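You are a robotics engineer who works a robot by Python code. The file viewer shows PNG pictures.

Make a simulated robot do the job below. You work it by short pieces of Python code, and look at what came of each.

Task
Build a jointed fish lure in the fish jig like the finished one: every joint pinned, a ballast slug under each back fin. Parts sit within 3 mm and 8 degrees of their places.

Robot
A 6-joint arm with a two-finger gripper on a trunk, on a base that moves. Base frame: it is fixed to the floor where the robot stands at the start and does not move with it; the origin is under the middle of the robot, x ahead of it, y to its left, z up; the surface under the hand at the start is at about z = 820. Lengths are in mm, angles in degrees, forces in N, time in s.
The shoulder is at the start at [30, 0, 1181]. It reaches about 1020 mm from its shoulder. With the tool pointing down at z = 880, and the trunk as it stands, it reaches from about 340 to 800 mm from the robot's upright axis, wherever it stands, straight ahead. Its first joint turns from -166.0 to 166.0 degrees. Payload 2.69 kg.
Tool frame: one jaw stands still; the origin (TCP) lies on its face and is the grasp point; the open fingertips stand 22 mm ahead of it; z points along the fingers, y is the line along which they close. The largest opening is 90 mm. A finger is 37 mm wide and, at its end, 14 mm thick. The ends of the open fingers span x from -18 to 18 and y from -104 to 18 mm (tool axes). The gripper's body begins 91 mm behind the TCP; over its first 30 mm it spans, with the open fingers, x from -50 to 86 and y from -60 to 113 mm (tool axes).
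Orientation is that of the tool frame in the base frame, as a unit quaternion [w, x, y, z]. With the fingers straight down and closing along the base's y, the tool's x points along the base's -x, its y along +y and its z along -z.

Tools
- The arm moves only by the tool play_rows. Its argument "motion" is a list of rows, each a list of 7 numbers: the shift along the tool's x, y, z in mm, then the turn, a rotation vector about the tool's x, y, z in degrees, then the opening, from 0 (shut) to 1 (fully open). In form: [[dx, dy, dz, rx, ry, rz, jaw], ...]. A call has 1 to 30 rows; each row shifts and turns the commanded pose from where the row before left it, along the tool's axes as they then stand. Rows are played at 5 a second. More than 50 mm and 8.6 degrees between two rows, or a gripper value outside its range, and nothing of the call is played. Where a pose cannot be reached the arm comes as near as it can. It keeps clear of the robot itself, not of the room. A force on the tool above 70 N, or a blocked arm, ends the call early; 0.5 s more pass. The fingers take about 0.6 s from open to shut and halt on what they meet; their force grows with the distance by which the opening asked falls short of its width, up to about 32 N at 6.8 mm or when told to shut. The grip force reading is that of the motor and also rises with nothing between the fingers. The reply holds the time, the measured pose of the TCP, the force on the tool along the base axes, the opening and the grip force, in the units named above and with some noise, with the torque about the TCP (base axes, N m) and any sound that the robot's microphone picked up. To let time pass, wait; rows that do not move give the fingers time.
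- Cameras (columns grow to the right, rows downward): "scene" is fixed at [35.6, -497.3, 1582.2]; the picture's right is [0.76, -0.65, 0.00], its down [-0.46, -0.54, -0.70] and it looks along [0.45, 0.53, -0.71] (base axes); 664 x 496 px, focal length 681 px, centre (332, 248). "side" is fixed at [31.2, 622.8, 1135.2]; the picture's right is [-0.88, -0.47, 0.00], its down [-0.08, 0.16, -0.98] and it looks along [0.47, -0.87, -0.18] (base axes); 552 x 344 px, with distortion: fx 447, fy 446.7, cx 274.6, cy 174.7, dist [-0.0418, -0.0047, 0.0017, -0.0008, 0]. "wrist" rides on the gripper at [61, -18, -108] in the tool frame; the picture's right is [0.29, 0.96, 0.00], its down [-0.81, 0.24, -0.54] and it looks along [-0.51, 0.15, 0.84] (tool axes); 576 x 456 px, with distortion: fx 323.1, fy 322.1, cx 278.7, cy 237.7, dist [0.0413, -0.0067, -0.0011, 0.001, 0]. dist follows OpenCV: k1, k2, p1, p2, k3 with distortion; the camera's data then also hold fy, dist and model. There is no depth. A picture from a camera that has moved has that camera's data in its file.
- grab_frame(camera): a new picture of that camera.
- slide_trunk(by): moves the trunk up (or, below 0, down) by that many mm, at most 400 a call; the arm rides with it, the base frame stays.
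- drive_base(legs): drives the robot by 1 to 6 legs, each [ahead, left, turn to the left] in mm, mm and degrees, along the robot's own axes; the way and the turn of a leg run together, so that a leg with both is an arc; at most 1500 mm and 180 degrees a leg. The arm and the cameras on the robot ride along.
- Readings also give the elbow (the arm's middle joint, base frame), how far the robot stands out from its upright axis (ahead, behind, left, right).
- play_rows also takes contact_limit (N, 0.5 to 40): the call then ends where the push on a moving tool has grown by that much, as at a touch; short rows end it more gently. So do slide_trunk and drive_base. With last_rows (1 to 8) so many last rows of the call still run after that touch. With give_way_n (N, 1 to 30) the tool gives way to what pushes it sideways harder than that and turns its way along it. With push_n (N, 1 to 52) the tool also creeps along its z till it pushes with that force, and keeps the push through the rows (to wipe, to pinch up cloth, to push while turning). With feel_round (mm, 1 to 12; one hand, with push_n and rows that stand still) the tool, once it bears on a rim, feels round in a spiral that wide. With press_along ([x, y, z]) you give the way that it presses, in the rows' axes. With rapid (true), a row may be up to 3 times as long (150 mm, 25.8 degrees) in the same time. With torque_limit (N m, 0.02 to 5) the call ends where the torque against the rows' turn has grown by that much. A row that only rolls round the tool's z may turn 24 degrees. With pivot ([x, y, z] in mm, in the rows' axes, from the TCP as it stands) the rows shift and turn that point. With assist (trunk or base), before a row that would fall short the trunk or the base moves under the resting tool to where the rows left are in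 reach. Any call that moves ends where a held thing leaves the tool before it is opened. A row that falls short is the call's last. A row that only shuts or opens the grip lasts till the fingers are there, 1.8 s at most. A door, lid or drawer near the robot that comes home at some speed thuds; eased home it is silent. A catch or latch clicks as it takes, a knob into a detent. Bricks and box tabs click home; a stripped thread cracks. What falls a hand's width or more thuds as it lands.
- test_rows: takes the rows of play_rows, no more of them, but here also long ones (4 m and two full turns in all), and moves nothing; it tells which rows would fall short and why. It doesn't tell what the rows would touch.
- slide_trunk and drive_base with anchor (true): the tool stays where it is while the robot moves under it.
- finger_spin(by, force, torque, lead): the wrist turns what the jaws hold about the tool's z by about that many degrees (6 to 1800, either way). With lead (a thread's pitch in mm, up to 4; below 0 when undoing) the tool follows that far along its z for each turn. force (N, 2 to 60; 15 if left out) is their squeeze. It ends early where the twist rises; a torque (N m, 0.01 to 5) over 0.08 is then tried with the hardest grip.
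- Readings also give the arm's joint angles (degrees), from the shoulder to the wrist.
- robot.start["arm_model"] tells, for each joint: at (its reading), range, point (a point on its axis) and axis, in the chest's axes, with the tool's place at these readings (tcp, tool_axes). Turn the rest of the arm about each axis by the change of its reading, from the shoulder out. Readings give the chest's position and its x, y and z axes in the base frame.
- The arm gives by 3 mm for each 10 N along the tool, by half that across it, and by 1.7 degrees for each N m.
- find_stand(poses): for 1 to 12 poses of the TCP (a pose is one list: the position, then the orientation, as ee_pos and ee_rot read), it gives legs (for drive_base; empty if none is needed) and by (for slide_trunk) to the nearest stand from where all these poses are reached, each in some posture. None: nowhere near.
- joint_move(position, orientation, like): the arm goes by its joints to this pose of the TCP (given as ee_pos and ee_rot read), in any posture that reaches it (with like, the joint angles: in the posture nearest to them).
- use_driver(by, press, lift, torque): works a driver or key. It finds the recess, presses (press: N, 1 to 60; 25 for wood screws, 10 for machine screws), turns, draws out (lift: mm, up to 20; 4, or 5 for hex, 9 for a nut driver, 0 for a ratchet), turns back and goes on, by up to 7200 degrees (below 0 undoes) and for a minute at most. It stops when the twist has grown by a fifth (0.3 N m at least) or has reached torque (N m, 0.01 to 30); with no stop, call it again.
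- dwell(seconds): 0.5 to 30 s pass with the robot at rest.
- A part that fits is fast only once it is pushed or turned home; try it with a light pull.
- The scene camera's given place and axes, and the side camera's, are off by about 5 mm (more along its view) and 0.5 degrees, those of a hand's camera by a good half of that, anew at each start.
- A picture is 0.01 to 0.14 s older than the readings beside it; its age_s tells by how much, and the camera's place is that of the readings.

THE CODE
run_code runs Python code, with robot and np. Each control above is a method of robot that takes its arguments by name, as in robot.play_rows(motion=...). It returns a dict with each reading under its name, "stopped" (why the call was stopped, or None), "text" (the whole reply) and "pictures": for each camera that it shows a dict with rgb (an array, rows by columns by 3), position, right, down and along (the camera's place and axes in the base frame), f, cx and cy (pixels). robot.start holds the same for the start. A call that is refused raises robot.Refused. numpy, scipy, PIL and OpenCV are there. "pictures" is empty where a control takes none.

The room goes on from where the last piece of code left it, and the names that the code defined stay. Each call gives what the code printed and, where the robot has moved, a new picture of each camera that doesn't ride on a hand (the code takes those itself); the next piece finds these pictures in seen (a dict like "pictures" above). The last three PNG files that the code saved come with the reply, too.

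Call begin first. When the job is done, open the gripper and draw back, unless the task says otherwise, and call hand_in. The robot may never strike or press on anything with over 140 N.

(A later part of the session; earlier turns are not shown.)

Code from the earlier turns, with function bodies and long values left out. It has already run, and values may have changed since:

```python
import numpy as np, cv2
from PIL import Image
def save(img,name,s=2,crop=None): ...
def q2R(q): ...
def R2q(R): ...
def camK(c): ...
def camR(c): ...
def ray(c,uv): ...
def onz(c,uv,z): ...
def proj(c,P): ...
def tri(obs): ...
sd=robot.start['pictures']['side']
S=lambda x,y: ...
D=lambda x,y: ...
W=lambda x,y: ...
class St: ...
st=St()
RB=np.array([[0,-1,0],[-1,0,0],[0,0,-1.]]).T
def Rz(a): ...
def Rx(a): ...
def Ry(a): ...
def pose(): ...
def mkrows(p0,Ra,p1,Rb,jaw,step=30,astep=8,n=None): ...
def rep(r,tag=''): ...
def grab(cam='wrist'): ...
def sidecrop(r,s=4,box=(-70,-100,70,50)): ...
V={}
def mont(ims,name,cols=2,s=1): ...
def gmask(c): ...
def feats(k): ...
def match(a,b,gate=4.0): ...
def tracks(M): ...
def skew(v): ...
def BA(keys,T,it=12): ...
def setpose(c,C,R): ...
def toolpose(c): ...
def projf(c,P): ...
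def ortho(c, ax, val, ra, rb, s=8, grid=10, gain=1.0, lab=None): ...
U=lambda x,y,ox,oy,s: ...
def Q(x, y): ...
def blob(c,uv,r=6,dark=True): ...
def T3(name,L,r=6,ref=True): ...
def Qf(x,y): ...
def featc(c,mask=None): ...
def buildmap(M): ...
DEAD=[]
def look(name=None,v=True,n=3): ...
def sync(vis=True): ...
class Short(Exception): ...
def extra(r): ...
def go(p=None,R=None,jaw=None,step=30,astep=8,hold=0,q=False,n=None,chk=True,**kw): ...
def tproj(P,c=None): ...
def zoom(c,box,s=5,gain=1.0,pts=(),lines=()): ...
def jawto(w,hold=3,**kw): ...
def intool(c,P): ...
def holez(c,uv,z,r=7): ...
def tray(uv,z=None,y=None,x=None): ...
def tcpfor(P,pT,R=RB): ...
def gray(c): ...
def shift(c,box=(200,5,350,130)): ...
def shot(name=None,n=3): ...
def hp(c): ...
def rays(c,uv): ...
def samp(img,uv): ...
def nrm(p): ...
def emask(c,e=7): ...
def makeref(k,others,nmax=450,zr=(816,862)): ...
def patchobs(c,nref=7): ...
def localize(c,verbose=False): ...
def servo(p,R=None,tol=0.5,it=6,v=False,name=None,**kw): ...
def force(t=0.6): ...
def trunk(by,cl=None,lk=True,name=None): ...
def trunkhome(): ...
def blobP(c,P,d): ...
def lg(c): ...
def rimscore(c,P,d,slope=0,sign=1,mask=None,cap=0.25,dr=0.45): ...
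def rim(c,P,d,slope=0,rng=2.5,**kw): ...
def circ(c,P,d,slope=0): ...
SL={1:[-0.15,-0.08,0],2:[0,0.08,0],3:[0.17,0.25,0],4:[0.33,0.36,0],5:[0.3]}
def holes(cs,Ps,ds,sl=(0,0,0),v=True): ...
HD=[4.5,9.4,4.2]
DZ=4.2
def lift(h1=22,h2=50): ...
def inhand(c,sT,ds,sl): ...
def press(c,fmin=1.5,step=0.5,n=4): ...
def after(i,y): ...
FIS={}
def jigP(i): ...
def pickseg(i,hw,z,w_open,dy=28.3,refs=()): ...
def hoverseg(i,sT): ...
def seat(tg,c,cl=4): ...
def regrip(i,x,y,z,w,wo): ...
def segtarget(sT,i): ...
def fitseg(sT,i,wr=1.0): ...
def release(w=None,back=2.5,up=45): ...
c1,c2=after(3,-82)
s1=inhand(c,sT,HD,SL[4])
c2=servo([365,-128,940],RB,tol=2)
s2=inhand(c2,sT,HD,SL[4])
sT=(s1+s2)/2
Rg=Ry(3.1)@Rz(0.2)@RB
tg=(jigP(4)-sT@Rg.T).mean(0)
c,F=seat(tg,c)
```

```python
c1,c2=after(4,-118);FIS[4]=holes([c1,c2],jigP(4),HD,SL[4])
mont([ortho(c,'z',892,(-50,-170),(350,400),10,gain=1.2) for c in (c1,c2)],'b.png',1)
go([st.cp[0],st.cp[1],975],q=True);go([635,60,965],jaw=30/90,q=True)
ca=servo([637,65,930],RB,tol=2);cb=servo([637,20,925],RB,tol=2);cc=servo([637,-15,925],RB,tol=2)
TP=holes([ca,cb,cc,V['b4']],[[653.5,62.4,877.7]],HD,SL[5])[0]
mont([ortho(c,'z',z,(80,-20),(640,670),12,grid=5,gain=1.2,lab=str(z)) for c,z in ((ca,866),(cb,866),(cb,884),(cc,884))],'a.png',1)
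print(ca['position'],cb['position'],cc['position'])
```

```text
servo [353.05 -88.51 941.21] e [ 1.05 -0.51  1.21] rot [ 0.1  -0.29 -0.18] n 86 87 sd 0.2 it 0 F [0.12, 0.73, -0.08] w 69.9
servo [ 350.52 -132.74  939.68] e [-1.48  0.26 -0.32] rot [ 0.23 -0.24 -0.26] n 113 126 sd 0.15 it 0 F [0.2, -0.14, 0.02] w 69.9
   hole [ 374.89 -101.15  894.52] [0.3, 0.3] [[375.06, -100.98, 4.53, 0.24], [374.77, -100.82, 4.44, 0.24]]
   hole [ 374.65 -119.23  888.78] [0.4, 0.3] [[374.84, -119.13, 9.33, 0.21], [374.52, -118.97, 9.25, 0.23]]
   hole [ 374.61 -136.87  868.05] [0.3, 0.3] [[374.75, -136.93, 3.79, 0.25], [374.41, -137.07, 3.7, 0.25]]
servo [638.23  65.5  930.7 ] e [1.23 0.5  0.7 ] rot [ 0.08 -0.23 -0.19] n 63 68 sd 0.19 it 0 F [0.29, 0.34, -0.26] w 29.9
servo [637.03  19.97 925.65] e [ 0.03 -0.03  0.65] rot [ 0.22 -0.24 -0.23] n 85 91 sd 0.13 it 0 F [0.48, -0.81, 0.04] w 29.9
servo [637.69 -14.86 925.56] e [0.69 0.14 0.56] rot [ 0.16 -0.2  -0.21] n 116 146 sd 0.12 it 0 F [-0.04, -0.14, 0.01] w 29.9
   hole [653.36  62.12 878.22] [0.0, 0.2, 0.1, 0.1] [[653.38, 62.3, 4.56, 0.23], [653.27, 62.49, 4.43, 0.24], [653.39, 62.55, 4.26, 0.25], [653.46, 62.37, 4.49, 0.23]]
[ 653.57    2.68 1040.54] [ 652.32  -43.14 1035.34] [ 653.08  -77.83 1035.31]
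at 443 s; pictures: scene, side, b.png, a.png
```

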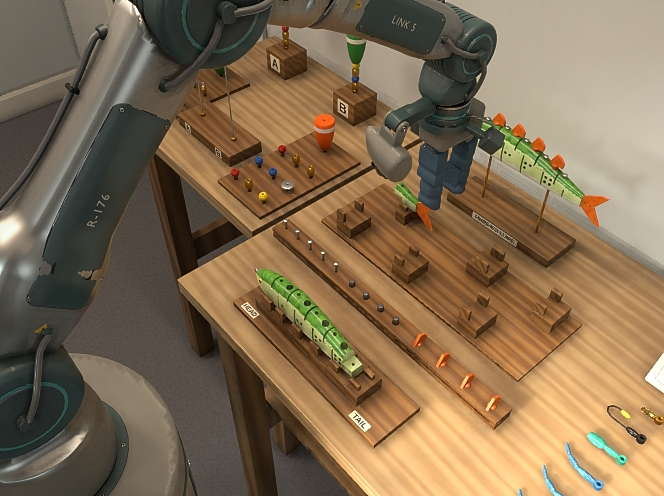

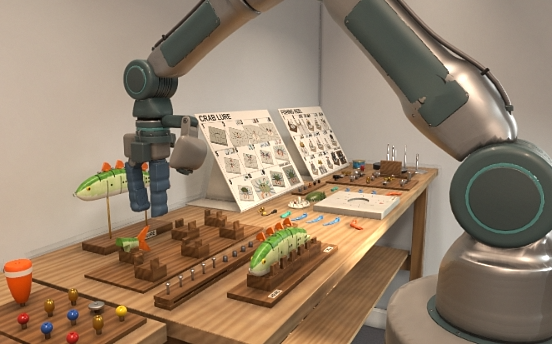

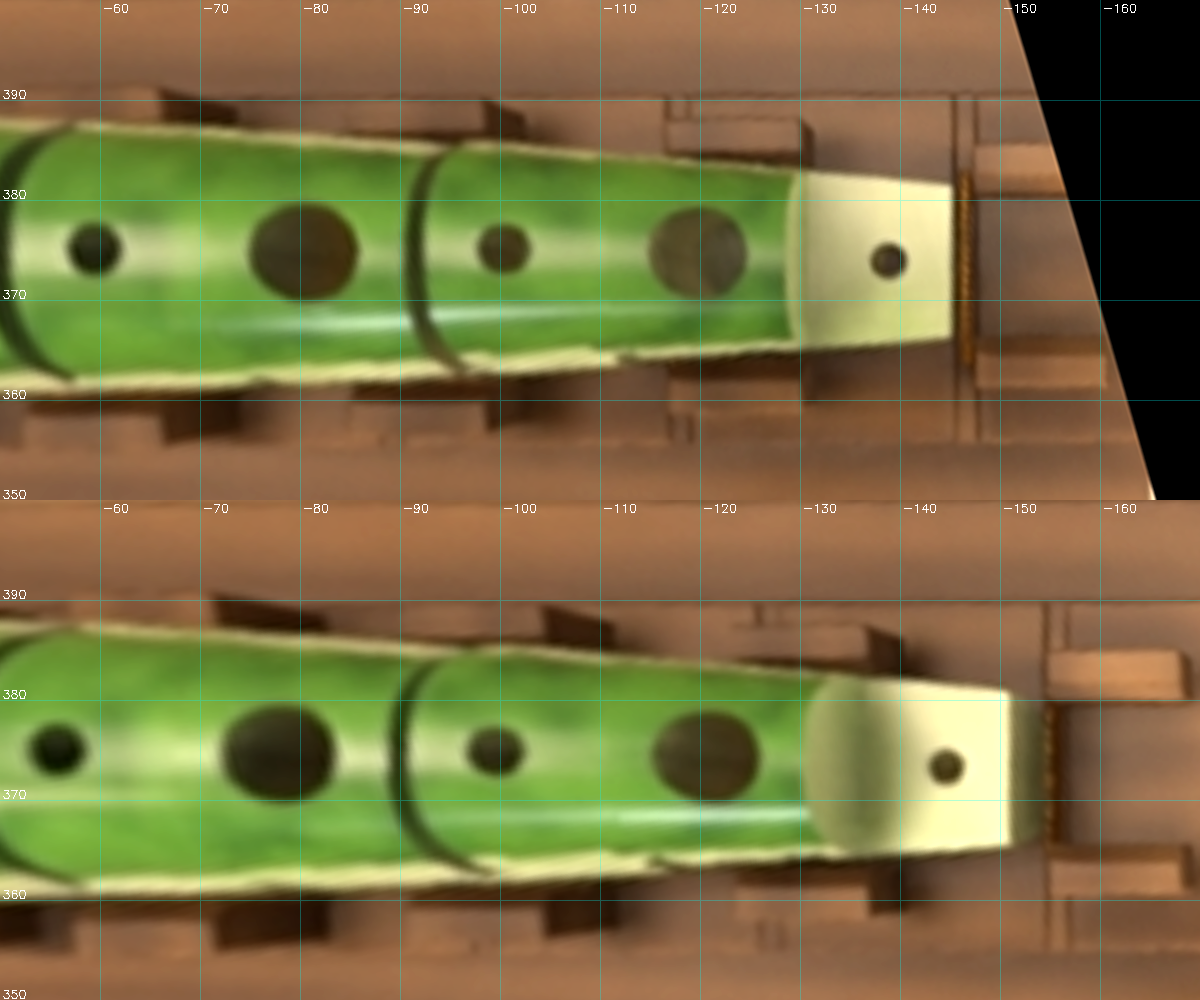

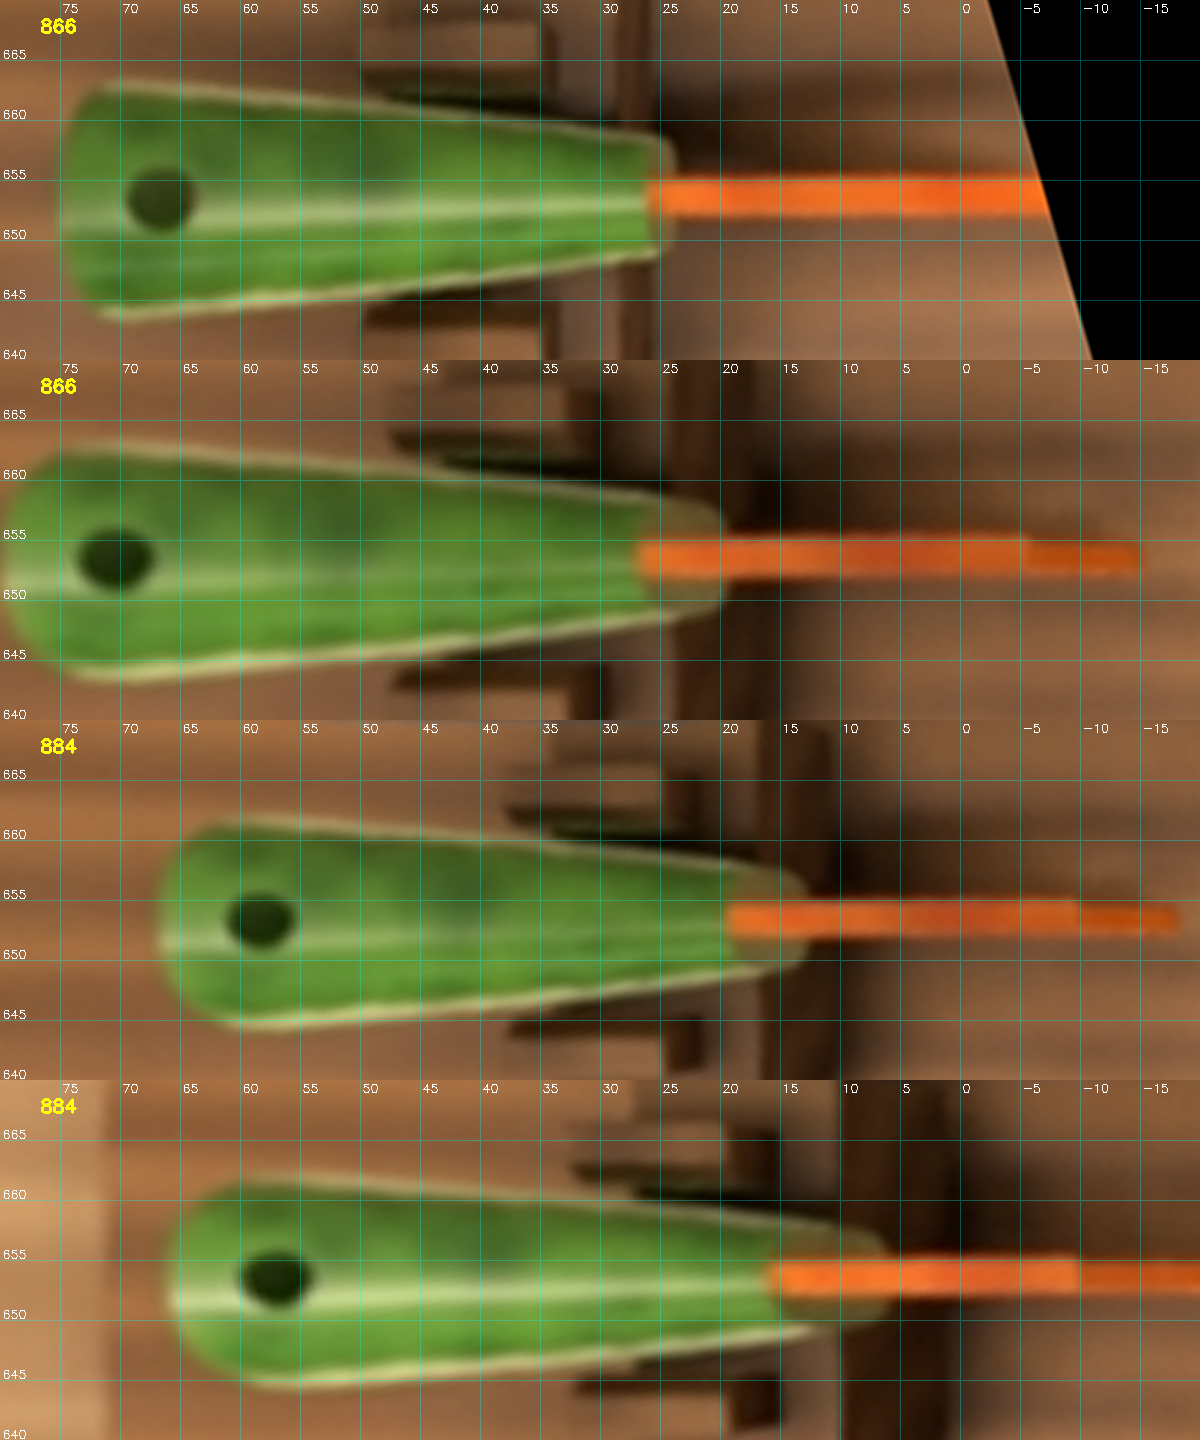

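```python
go([649.5,3.5,915],jaw=16/90,q=True)
c=servo([649.8,3.5,892],RB,tol=0.7,contact_limit=4,step=12)
c=servo([650.2,3.5,863],RB,tol=0.7,contact_limit=3,step=15)
assert not st.last['stopped']
cd=servo([652.3,3.5,863],RB,tol=(0.35,1,1))
holes([cd],[TP],HD,SL[5])
jawto(7,q=True);r=jawto(0);print(r.get('mean force'))
ce=look();X=holes([ce],[TP],HD,SL[5]);tT=intool(ce,X[0]);print(tT)
mont([zoom(c,(190,120,330,370),4,1.3,lines=[circ(c,x,4.5,.3)]) for c,x in ((cd,TP),(ce,X[0]))],'a.png',2)
```

```text
servo [649.52   3.29 892.44] e [-0.28 -0.21  0.44] rot [ 0.15 -0.16 -0.23] n 54 38 sd 0.21 it 0 F [-0.35, 0.09, -0.45] w 16.2
servo [649.68   2.88 863.29] e [-0.52 -0.62  0.29] rot [ 0.09 -0.21 -0.23] n 25 18 sd 0.22 it 0 F [0.58, -0.17, 0.35] w 16.2
servo [652.44   3.51 863.09] e [0.14 0.01 0.09] rot [ 0.2  -0.18 -0.22] n 26 23 sd 0.22 it 0 F [-0.29, -0.06, -0.13] w 16.2
   hole [653.24  61.87 878.22] [] [[653.24, 61.87, 4.57, 0.25]]
 t 450.8 p [652.8   4.2 863.6] err [0.43 0.7  0.55] rerr [ 0.16  0.   -0.24] F [0.4, 0.1, 1.0] w 2.8 g 29.2 stop None 
[0.12, -0.2, 0.15]
  loc n 21 22 28 sd [0.25 0.22 0.24] tcp [652.61   4.15 863.13] -cp [0.24 0.65 0.08] rot [ 0.19 -0.1  -0.25]
   hole [653.08  62.76 878.22] [] [[653.08, 62.76, 4.53, 0.25]]
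[-58.65  -0.25 -14.9 ]
at 451 s; pictures: scene, side, a.png
```

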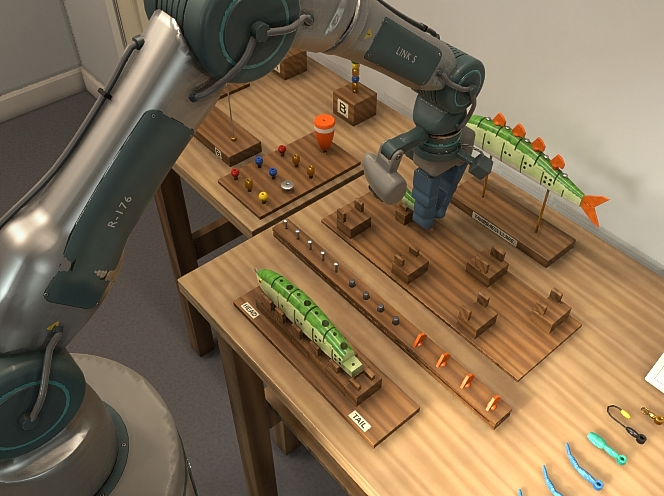

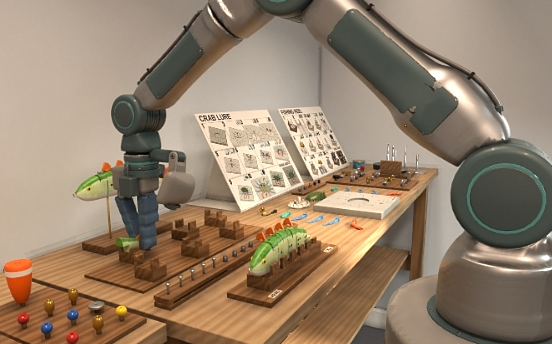

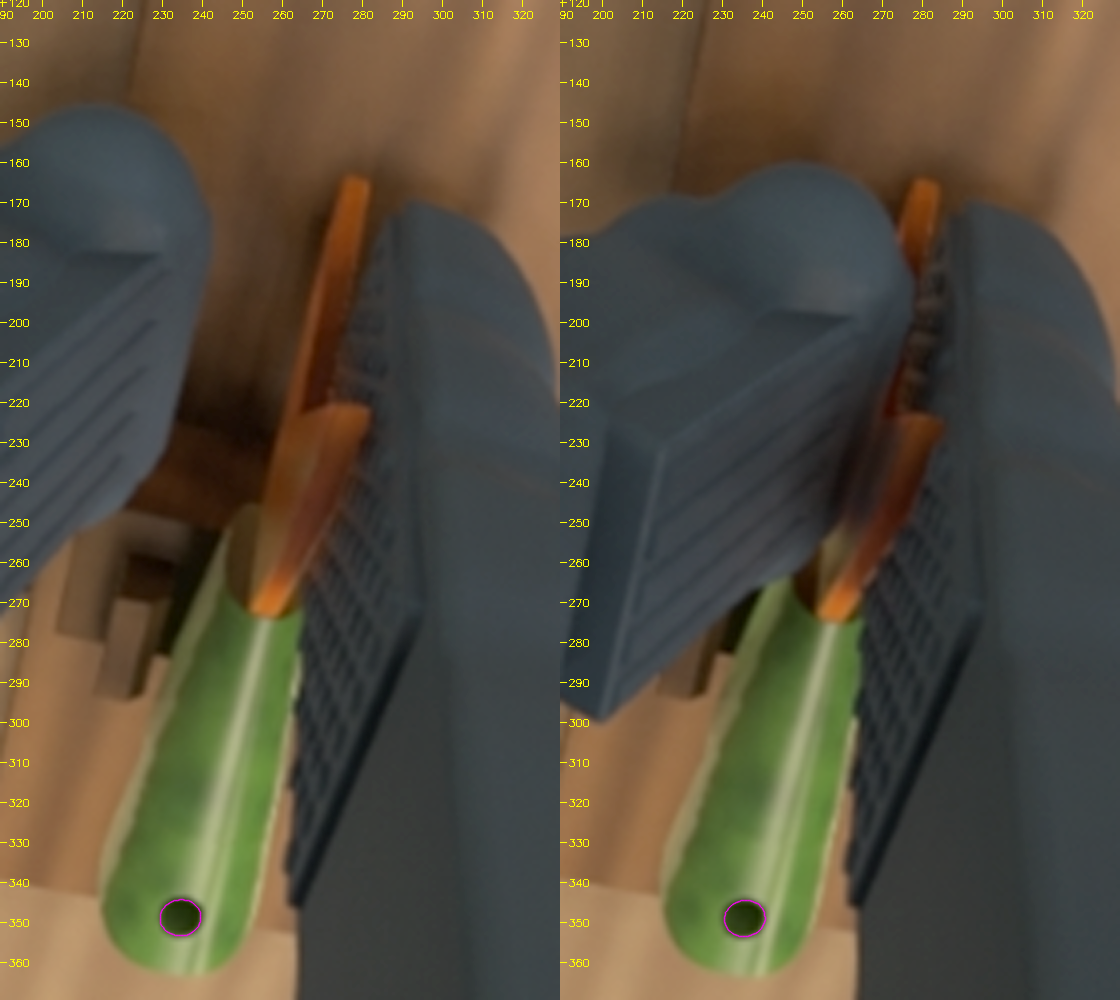

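```python
DEAD.append((np.array([640,-14,828]),np.array([668,25,890])));DEAD.append((np.array([642,20,850]),np.array([665,75,890])))
lift(25,60);c=look(v=False);t1=inhand(c,[tT],HD,SL[5])
go([st.cp[0],st.cp[1],975],q=True);go([374,-195,975],q=True)
Rg=Rz(0.3)@RB;tg=np.array([374.25,-136.9,878.2+DZ])-Rg@t1[0];print(tg)
c=servo(tg+[0,0,50],Rg,tol=(0.7,0.7,1.5));t2=inhand(c,t1,HD,SL[5])
c=servo(tg+[0,0,20],Rg,tol=(0.4,0.4,1.5),contact_limit=4,step=15)
Image.fromarray(zoom(c,(150,100,380,456),3,1.3)).save('a.png')
```

```text
in-hand change [[0.01, 0.02, -0.0]]
[ 374.33 -195.54  867.5 ]
servo [ 374.27 -195.32  917.08] e [-0.07  0.22 -0.42] rot [ 0.04 -0.2  -0.02] n 25 21 sd 0.29 it 1 F [-0.02, -0.34, 0.01] w 2.7
in-hand change [[-0.05, -0.03, 0.0]]
servo [ 374.2  -195.16  887.9 ] e [-0.13  0.39  0.4 ] rot [-0.04 -0.24 -0.06] n 14 10 sd 0.33 it 3 F [-0.07, 0.03, -0.34] w 2.7
at 463 s; pictures: scene, side, a.png
```

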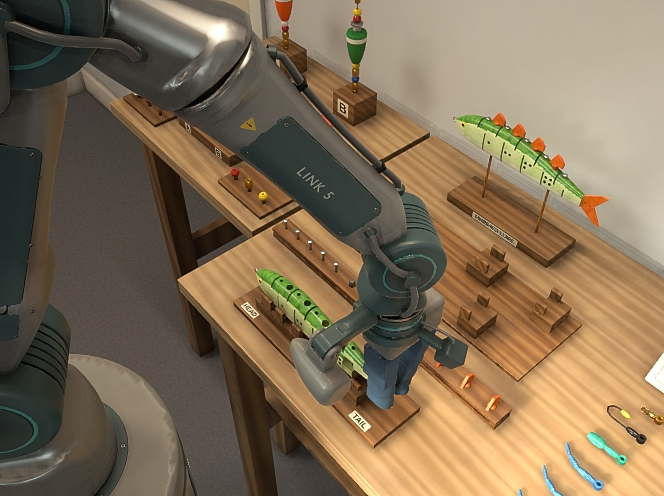

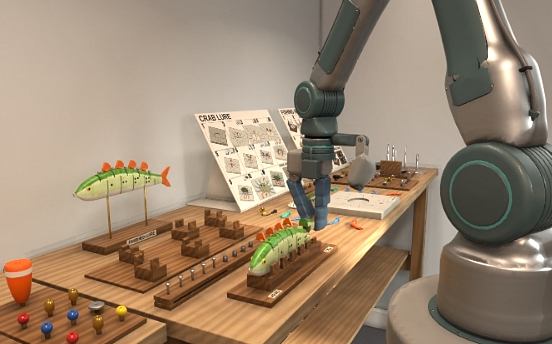

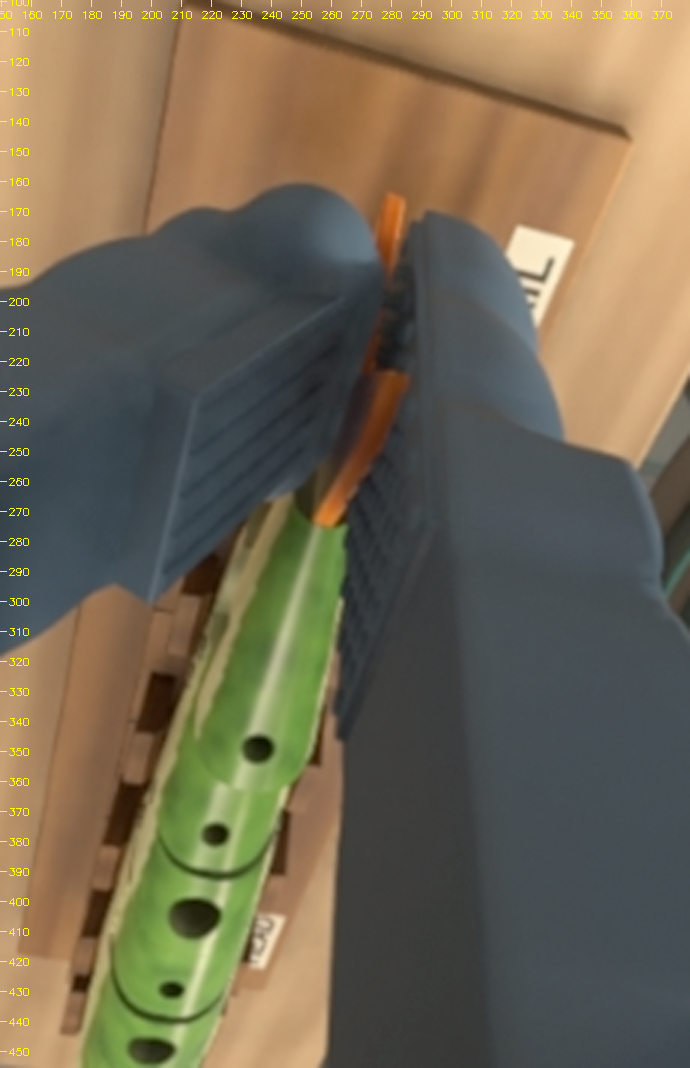

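```python
holes([c],[FIS[3][0],FIS[3][1],FIS[4][0]],[4.5,9.3,4.5],[.17,.25,.33]);print(FIS[3],FIS[4])
c,F=seat(tg,c);inhand(c,t1,HD,SL[5])
Image.fromarray(zoom(c,(150,200,330,456),4,1.3)).save('a.png')
```

```text
hole [374.38 -65.72 902.81] [] [[374.38, -65.72, 4.0, 0.25]]
   hole [374.26 -83.1  898.89] [] [[374.26, -83.1, 8.97, 0.24]]
   hole [ 374.8  -101.67  894.52] [] [[374.8, -101.67, 4.11, 0.25]]
[[ 374.45  -65.26  902.81]
 [ 374.31  -83.21  898.89]
 [ 374.16 -101.08  879.46]] [[ 374.89 -101.15  894.52]
 [ 374.65 -119.23  888.78]
 [ 374.61 -136.87  868.05]]
trunk -8.4 tcp [ 373.74 -194.86  879.28] F [-0.02  0.02 -0.36] T [0.0, -0.02, -0.01] w 2.7 g 28.8  
trunk -5.78 tcp [ 373.95 -195.08  873.47] F [ 0.02 -0.65 -0.41] T [-0.03, 0.01, -0.01] w 2.7 g 29.1  
trunk -2.47 tcp [ 373.96 -195.28  871.05] F [-0.03  0.27 -0.37] T [-0.01, -0.02, 0.0] w 2.7 g 28.5  
trunk -1.5 tcp [ 374.12 -195.44  869.68] F [ 0.29  0.31 -0.33] T [0.04, -0.01, 0.02] w 2.7 g 29.0  
trunk -1.2 tcp [ 373.5  -194.98  867.85] F [ 0.18 -0.34 -0.17] T [0.0, -0.02, 0.02] w 2.7 g 28.8  
trunk -0.8 tcp [ 373.74 -195.08  867.19] F [ 0.29 -0.3  -0.44] T [-0.02, -0.02, 0.0] w 2.7 g 28.7  
trunk -0.7 tcp [ 373.75 -195.15  867.09] F [-0.12 -0.06  0.46] T [0.08, 0.0, 0.01] w 2.7 g 28.7  
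trunk -0.7 tcp [ 373.77 -195.06  866.77] F [-0.44 -0.2   3.23] T [0.16, 0.02, 0.02] w 2.7 g 28.6  
rel [-0.56  0.48 -0.74]
in-hand change [[0.0, 0.03, -0.0]]
at 474 s; pictures: scene, side, a.png
```

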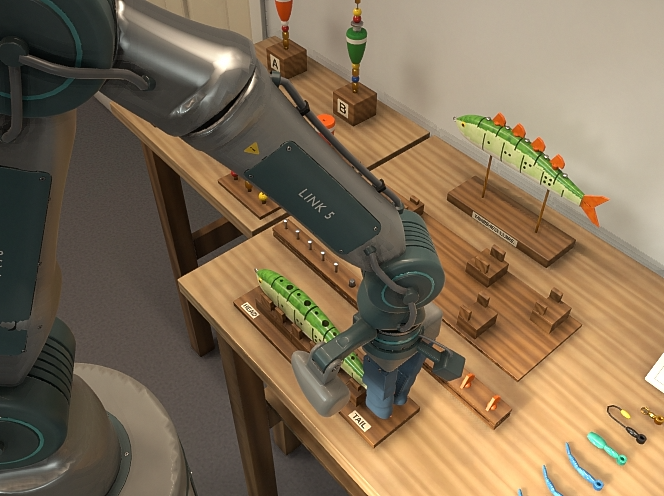

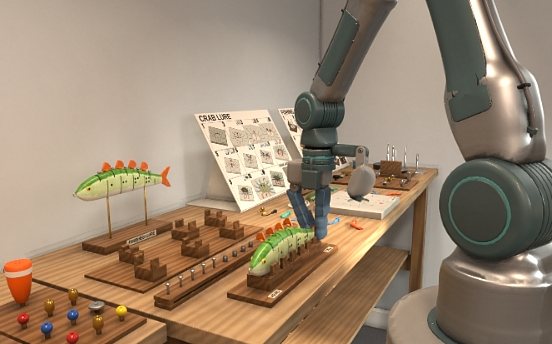

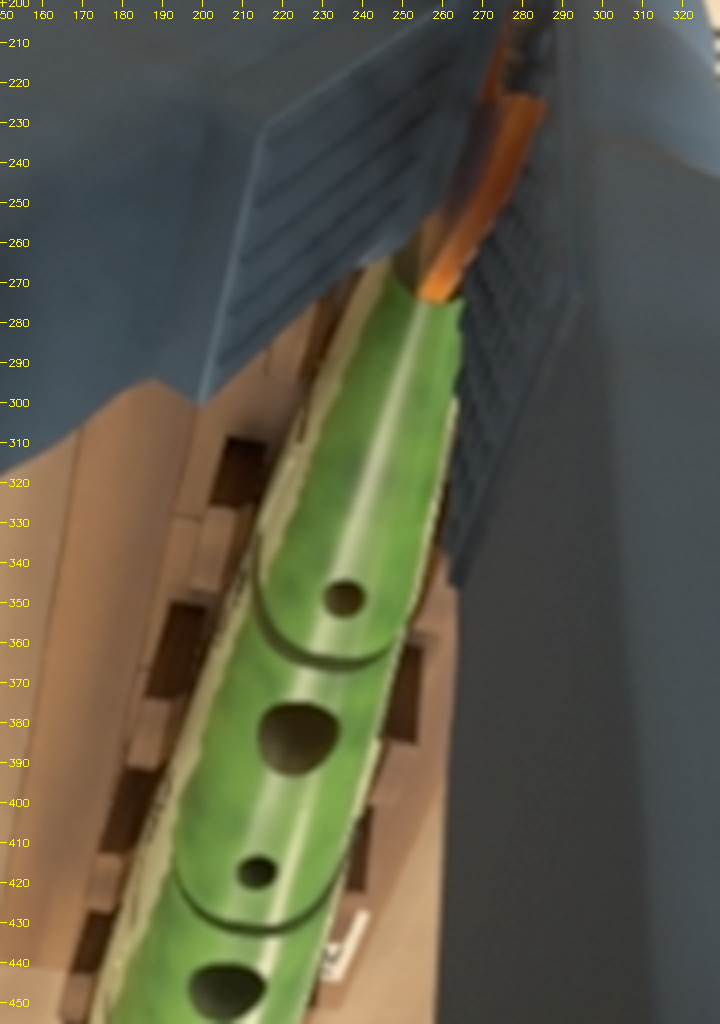

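```python
trunk(0.5,lk=False)
release(up=70);trunkhome();jawto(80,q=True);sync()
FV=[]
for i,y in enumerate([-160,-125,-90,-55,-20,15,50]):
    FV.append(servo([356,y,935],RB,tol=3,name='fv%d'%i))
for i in range(1,5): FIS[i][:2]=holes(FV,FIS[i][:2],[4.5,9.3],SL[i])
FIS[5]=holes(FV,[[374.2,-136.8,882.3]],[4.5],SL[5])
mont([ortho(FV[k],'z',z,(y+70,y-50),(355,395),12,gain=1.3) for k,z,y in ((2,885,-140),(4,900,-70),(6,903,0))],'a.png',1)
```

```text
trunk 0.5 tcp [371.9, -193.6, 868.7] F [ 0.01 -0.07  3.37] T [0.16, 0.0, -0.01] w 2.7 g 28.5  
servo [ 354.72 -158.4   935.16] e [-1.28  1.6   0.16] rot [-0.34 -0.02  0.2 ] n 94 142 sd 0.15 it 0 F [0.07, 0.41, -0.36] w 79.4
servo [ 356.15 -122.82  935.82] e [0.15 2.18 0.82] rot [-0.34 -0.02  0.2 ] n 111 134 sd 0.13 it 0 F [0.09, 1.11, 0.08] w 79.4
servo [357.34 -90.41 935.64] e [ 1.34 -0.41  0.64] rot [-0.3   0.04  0.24] n 93 88 sd 0.19 it 0 F [-0.14, 0.2, 0.27] w 79.4
servo [357.02 -55.27 933.32] e [ 1.02 -0.27 -1.68] rot [-0.25  0.04  0.27] n 83 84 sd 0.22 it 0 F [0.15, 0.56, 0.37] w 79.4
servo [355.45 -20.48 934.94] e [-0.55 -0.48 -0.06] rot [-0.1   0.07  0.24] n 81 72 sd 0.21 it 0 F [-0.3, 0.29, 0.04] w 79.4
servo [356.51  14.5  934.98] e [ 0.51 -0.5  -0.02] rot [-0.23  0.06  0.27] n 77 62 sd 0.23 it 0 F [0.11, 0.64, 0.17] w 79.4
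servo [355.31  48.68 935.34] e [-0.69 -1.32  0.34] rot [-0.29  0.06  0.21] n 81 65 sd 0.23 it 0 F [-0.02, 0.55, -0.34] w 79.4
   hole [373.97   7.51 902.15] [0.3, 0.2, 0.1, 0.3, 0.5, 0.4, 0.8] [[373.89, 7.93, 4.0, 0.22], [373.84, 7.64, 4.0, 0.24], [373.9, 7.62, 4.0, 0.25], [374.15, 7.48, 4.0, 0.25], [374.15, 7.39, 4.2, 0.25], [374.0, 7.35, 4.52, 0.25], [373.86, 7.77, 4.69, 0.1]]
   hole [374.02 -11.1  905.15] [0.2, 0.4, 0.1, 0.4, 0.5, 0.7, 1.0] [[373.88, -10.75, 8.8, 0.23], [373.79, -10.95, 8.8, 0.24], [373.99, -10.96, 8.8, 0.25], [374.24, -10.89, 8.8, 0.25], [374.25, -10.88, 8.98, 0.25], [374.28, -10.94, 9.13, 0.17], [373.69, -11.23, 8.8, 0.18]]
   hole [374.75 -28.71 905.97] [0.4, 0.5, 0.2, 0.5, 0.6, 0.5] [[374.5, -28.46, 4.0, 0.24], [374.46, -28.71, 4.0, 0.25], [374.68, -28.81, 4.0, 0.25], [374.98, -28.78, 4.25, 0.25], [374.99, -28.79, 4.53, 0.25], [374.9, -28.58, 4.89, 0.15]]
   hole [374.61 -46.93 905.18] [0.2, 0.3, 0.1, 0.5, 0.5, 0.4] [[374.48, -46.51, 8.8, 0.25], [374.44, -46.66, 8.87, 0.25], [374.63, -46.8, 8.87, 0.25], [374.84, -46.78, 9.12, 0.24], [374.81, -46.84, 9.41, 0.2], [374.48, -46.93, 8.93, 0.19]]
   hole [374.45 -65.32 902.72] [0.4, 0.4, 0.2, 0.5, 0.6] [[374.24, -65.24, 4.0, 0.25], [374.23, -65.46, 4.0, 0.25], [374.48, -65.47, 4.27, 0.25], [374.64, -65.4, 4.65, 0.24], [374.67, -65.25, 5.0, 0.14]]
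   hole [374.23 -83.19 898.92] [0.3, 0.3, 0.2, 0.7, 0.6] [[374.21, -82.96, 8.85, 0.25], [374.07, -83.24, 8.99, 0.25], [374.24, -83.27, 9.25, 0.24], [374.5, -83.31, 9.47, 0.22], [374.12, -83.05, 8.8, 0.2]]
   hole [ 374.81 -100.86  894.12] [0.2, 0.4, 0.2, 0.7] [[374.69, -101.1, 4.18, 0.25], [374.62, -101.12, 4.41, 0.25], [374.85, -101.06, 4.65, 0.24], [375.08, -100.85, 5.0, 0.17]]
   hole [ 374.62 -118.68  887.69] [0.3, 0.3, 0.6, 0.7] [[374.53, -119.22, 9.06, 0.24], [374.45, -119.18, 9.24, 0.23], [374.6, -119.17, 9.31, 0.21], [374.82, -118.49, 9.05, 0.15]]
   hole [ 373.35 -136.89  882.6 ] [0.2, 0.2, 0.3] [[373.26, -136.7, 4.55, 0.24], [373.3, -136.87, 4.64, 0.24], [373.5, -136.84, 4.83, 0.23]]
at 490 s; pictures: scene, side, a.png
```

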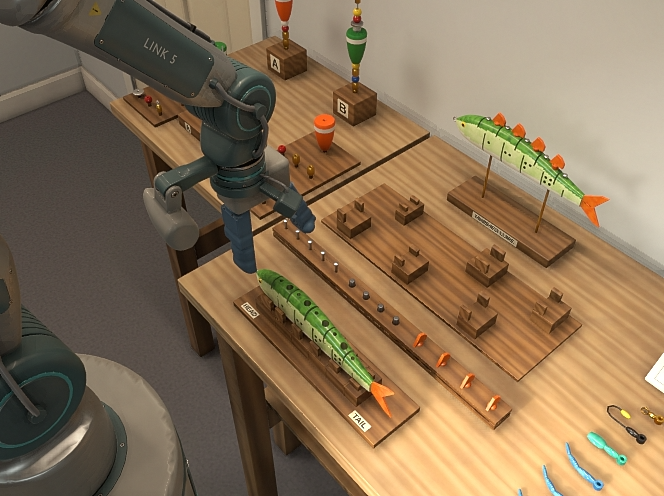

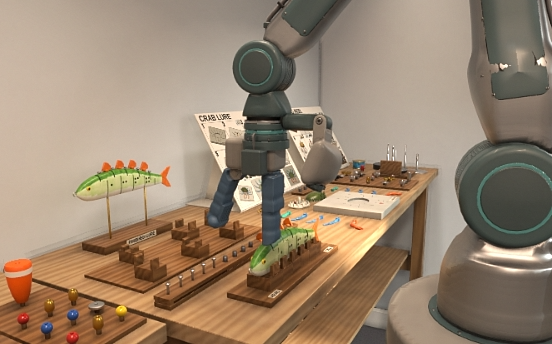

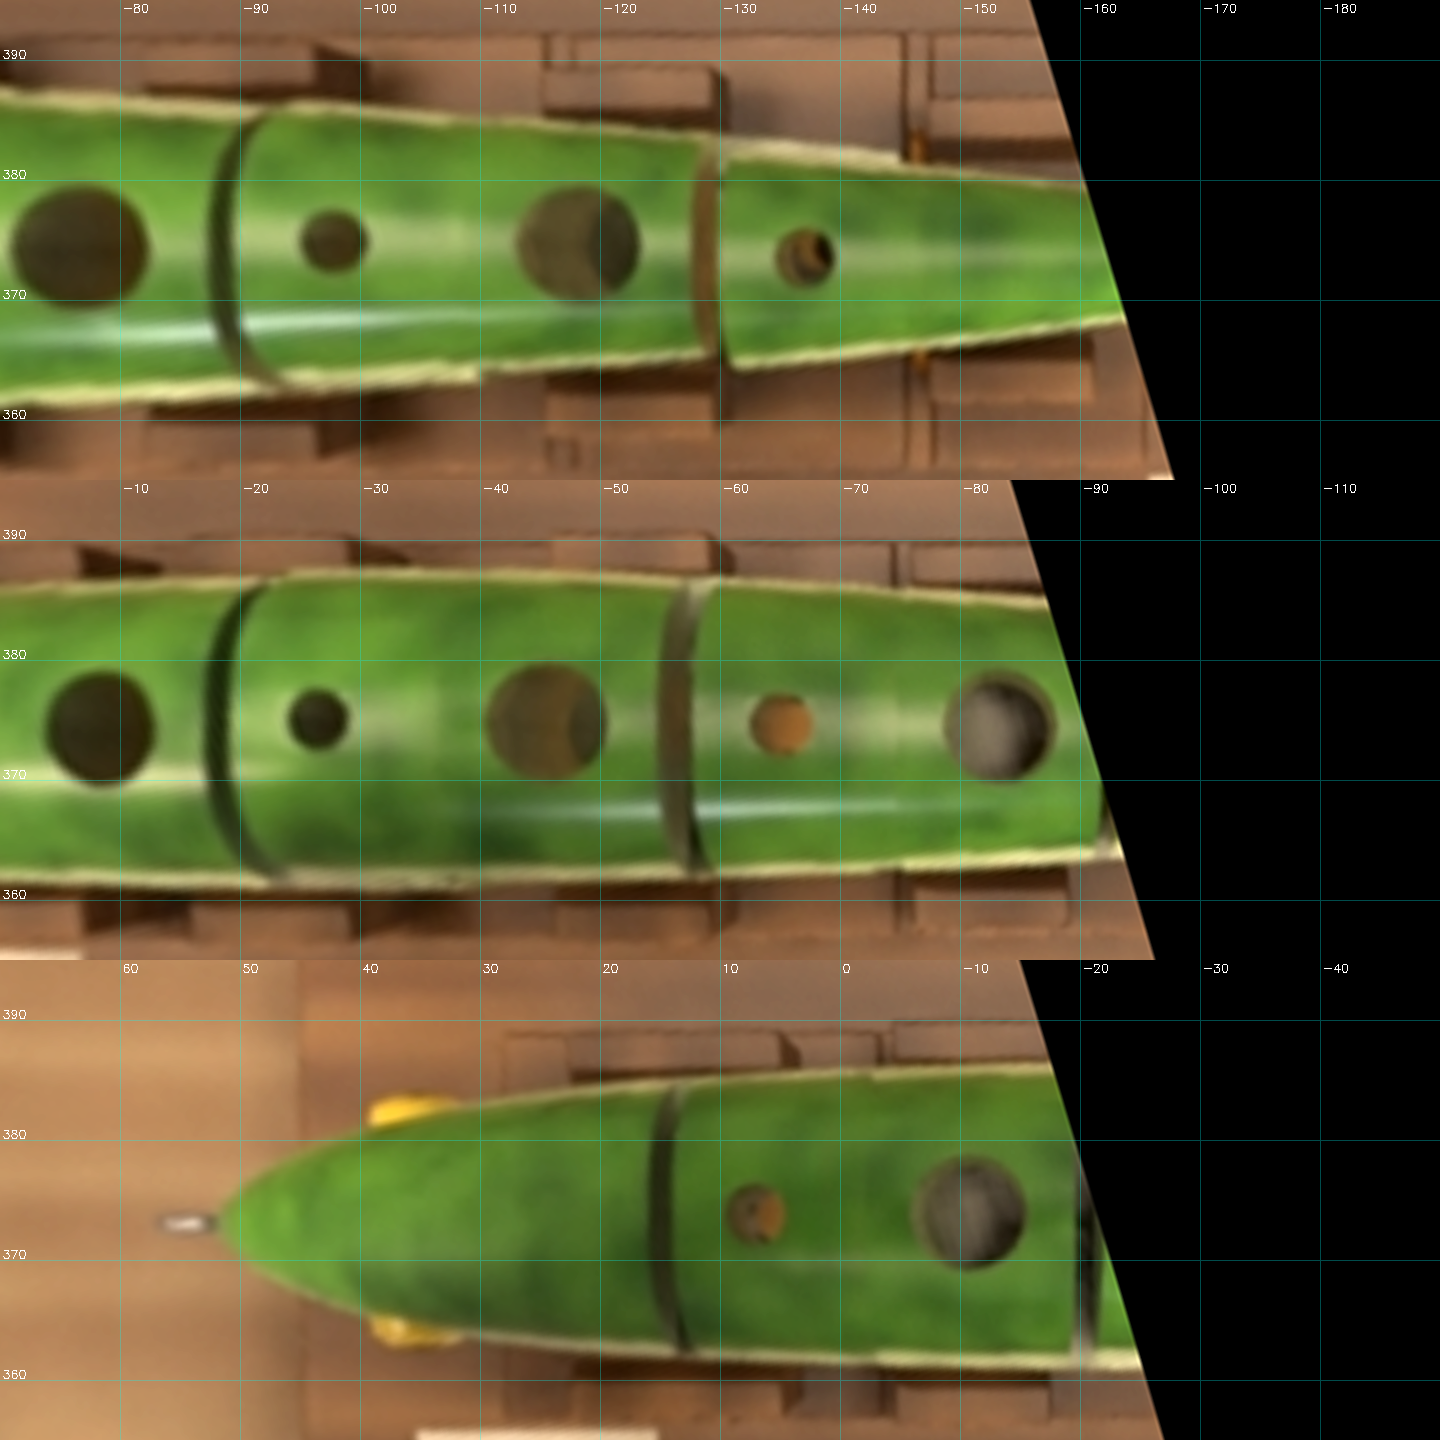

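```python
go([380,50,1100],q=True);go([300,300,1130],q=True)
al=camR(sd)[:,2];Pc=np.array(sd['position'])+al*165;print(Pc)
Rv=Rz(28.4)@RB
go([200,430,1120],Rv,jaw=0.2,q=True);go(Pc+[0,0,4],Rv,hold=2)
ims=[];GP=[]
for w in [14,8,4,0]:
    r=jawto(w,q=True)
    cs=[grab('side') for i in range(4)];c=dict(cs[0]);c['rgb']=np.mean([x['rgb'] for x in cs],0).astype(np.uint8);GP.append((r,c,shot()))
    print(r['gripper_width'],r['ee_pos'],proj(c,r['ee_pos']))
    ims.append(zoom(c,(150,60,350,260),4,1.5))
mont(ims,'a.png',2)
```

```text
[ 108.1   479.75 1106.09]
 t 497.5 p [ 107.6  483.5 1109.7] err [-0.5   3.75 -0.39] rerr [-0.57 -0.06 -0.15] F [0.3, -0.6, 0.6] w 18.0 g 0.0 stop None 
14.0 [106.4, 483.3, 1108.8] [[274.07 169.22]]
8.6 [107.7, 483.8, 1108.1] [[270.24 171.06]]
3.4 [107.3, 483.8, 1108.6] [[271.21 169.77]]
0.0 [107.5, 484.2, 1108.4] [[270.19 170.44]]
at 502 s; pictures: scene, side, a.png
```

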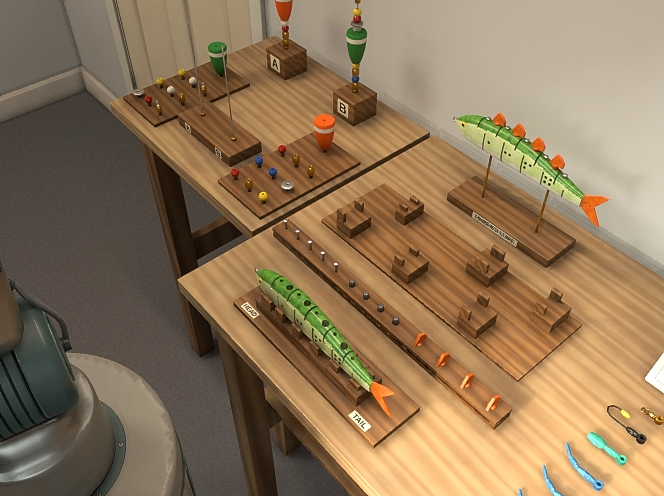

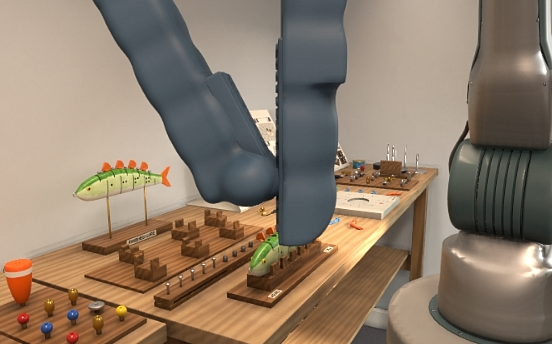

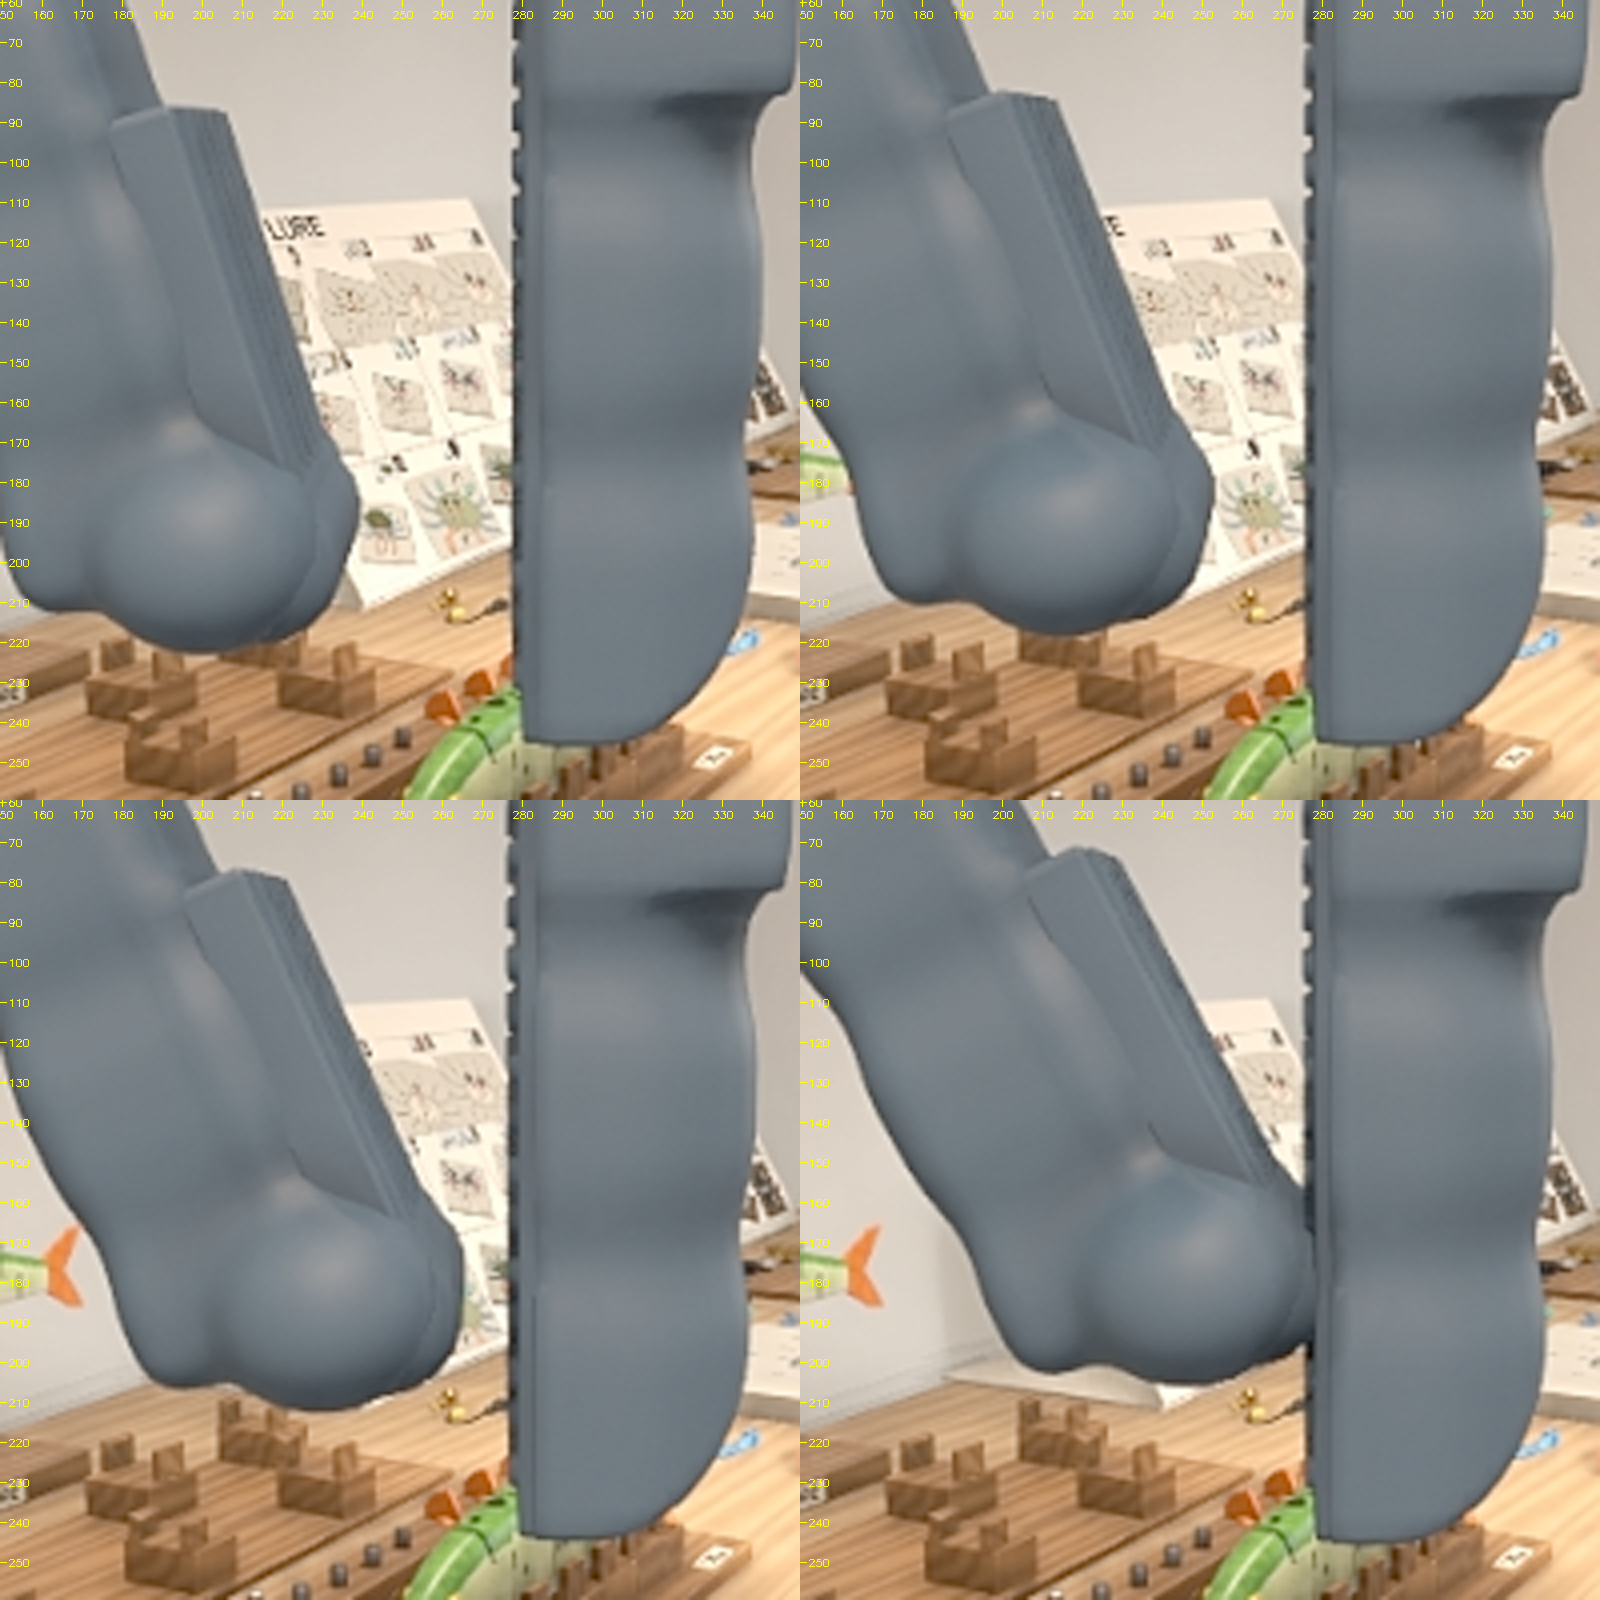

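```python
go([200,430,1120],q=True);go([300,300,1130],RB,q=True);go([480,-60,1050],jaw=0.6,q=True);go([555,-150,930],q=True);sync()
ca=servo([555,-130,905],RB,tol=2);cb=servo([560,-175,905],RB,tol=2);cc=servo([535,-150,905],RB,tol=2)
mont([ortho(c,'z',866,(-145,-205),(540,600),9,grid=5,gain=1.5) for c in (ca,cb,cc)],'a.png',3)
print(ca['position'],cb['position'],cc['position'])
```

```text
servo [ 555.21 -130.65  905.53] e [ 0.21 -0.65  0.53] rot [-0.26 -0.13 -0.05] n 83 168 sd 0.16 it 0 F [0.15, 0.31, 0.01] w 53.9
servo [ 560.65 -175.05  905.52] e [ 0.65 -0.05  0.52] rot [-0.11 -0.09 -0.02] n 55 147 sd 0.14 it 0 F [0.09, -0.62, 0.17] w 53.9
servo [ 535.43 -150.03  905.21] e [ 0.43 -0.03  0.21] rot [-0.27 -0.13 -0.04] n 64 140 sd 0.16 it 0 F [-0.37, 0.4, -0.05] w 53.9
[ 570.9  -192.78 1015.71] [ 576.45 -237.46 1015.53] [ 551.13 -212.14 1015.4 ]
at 513 s; pictures: scene, side, a.png
```

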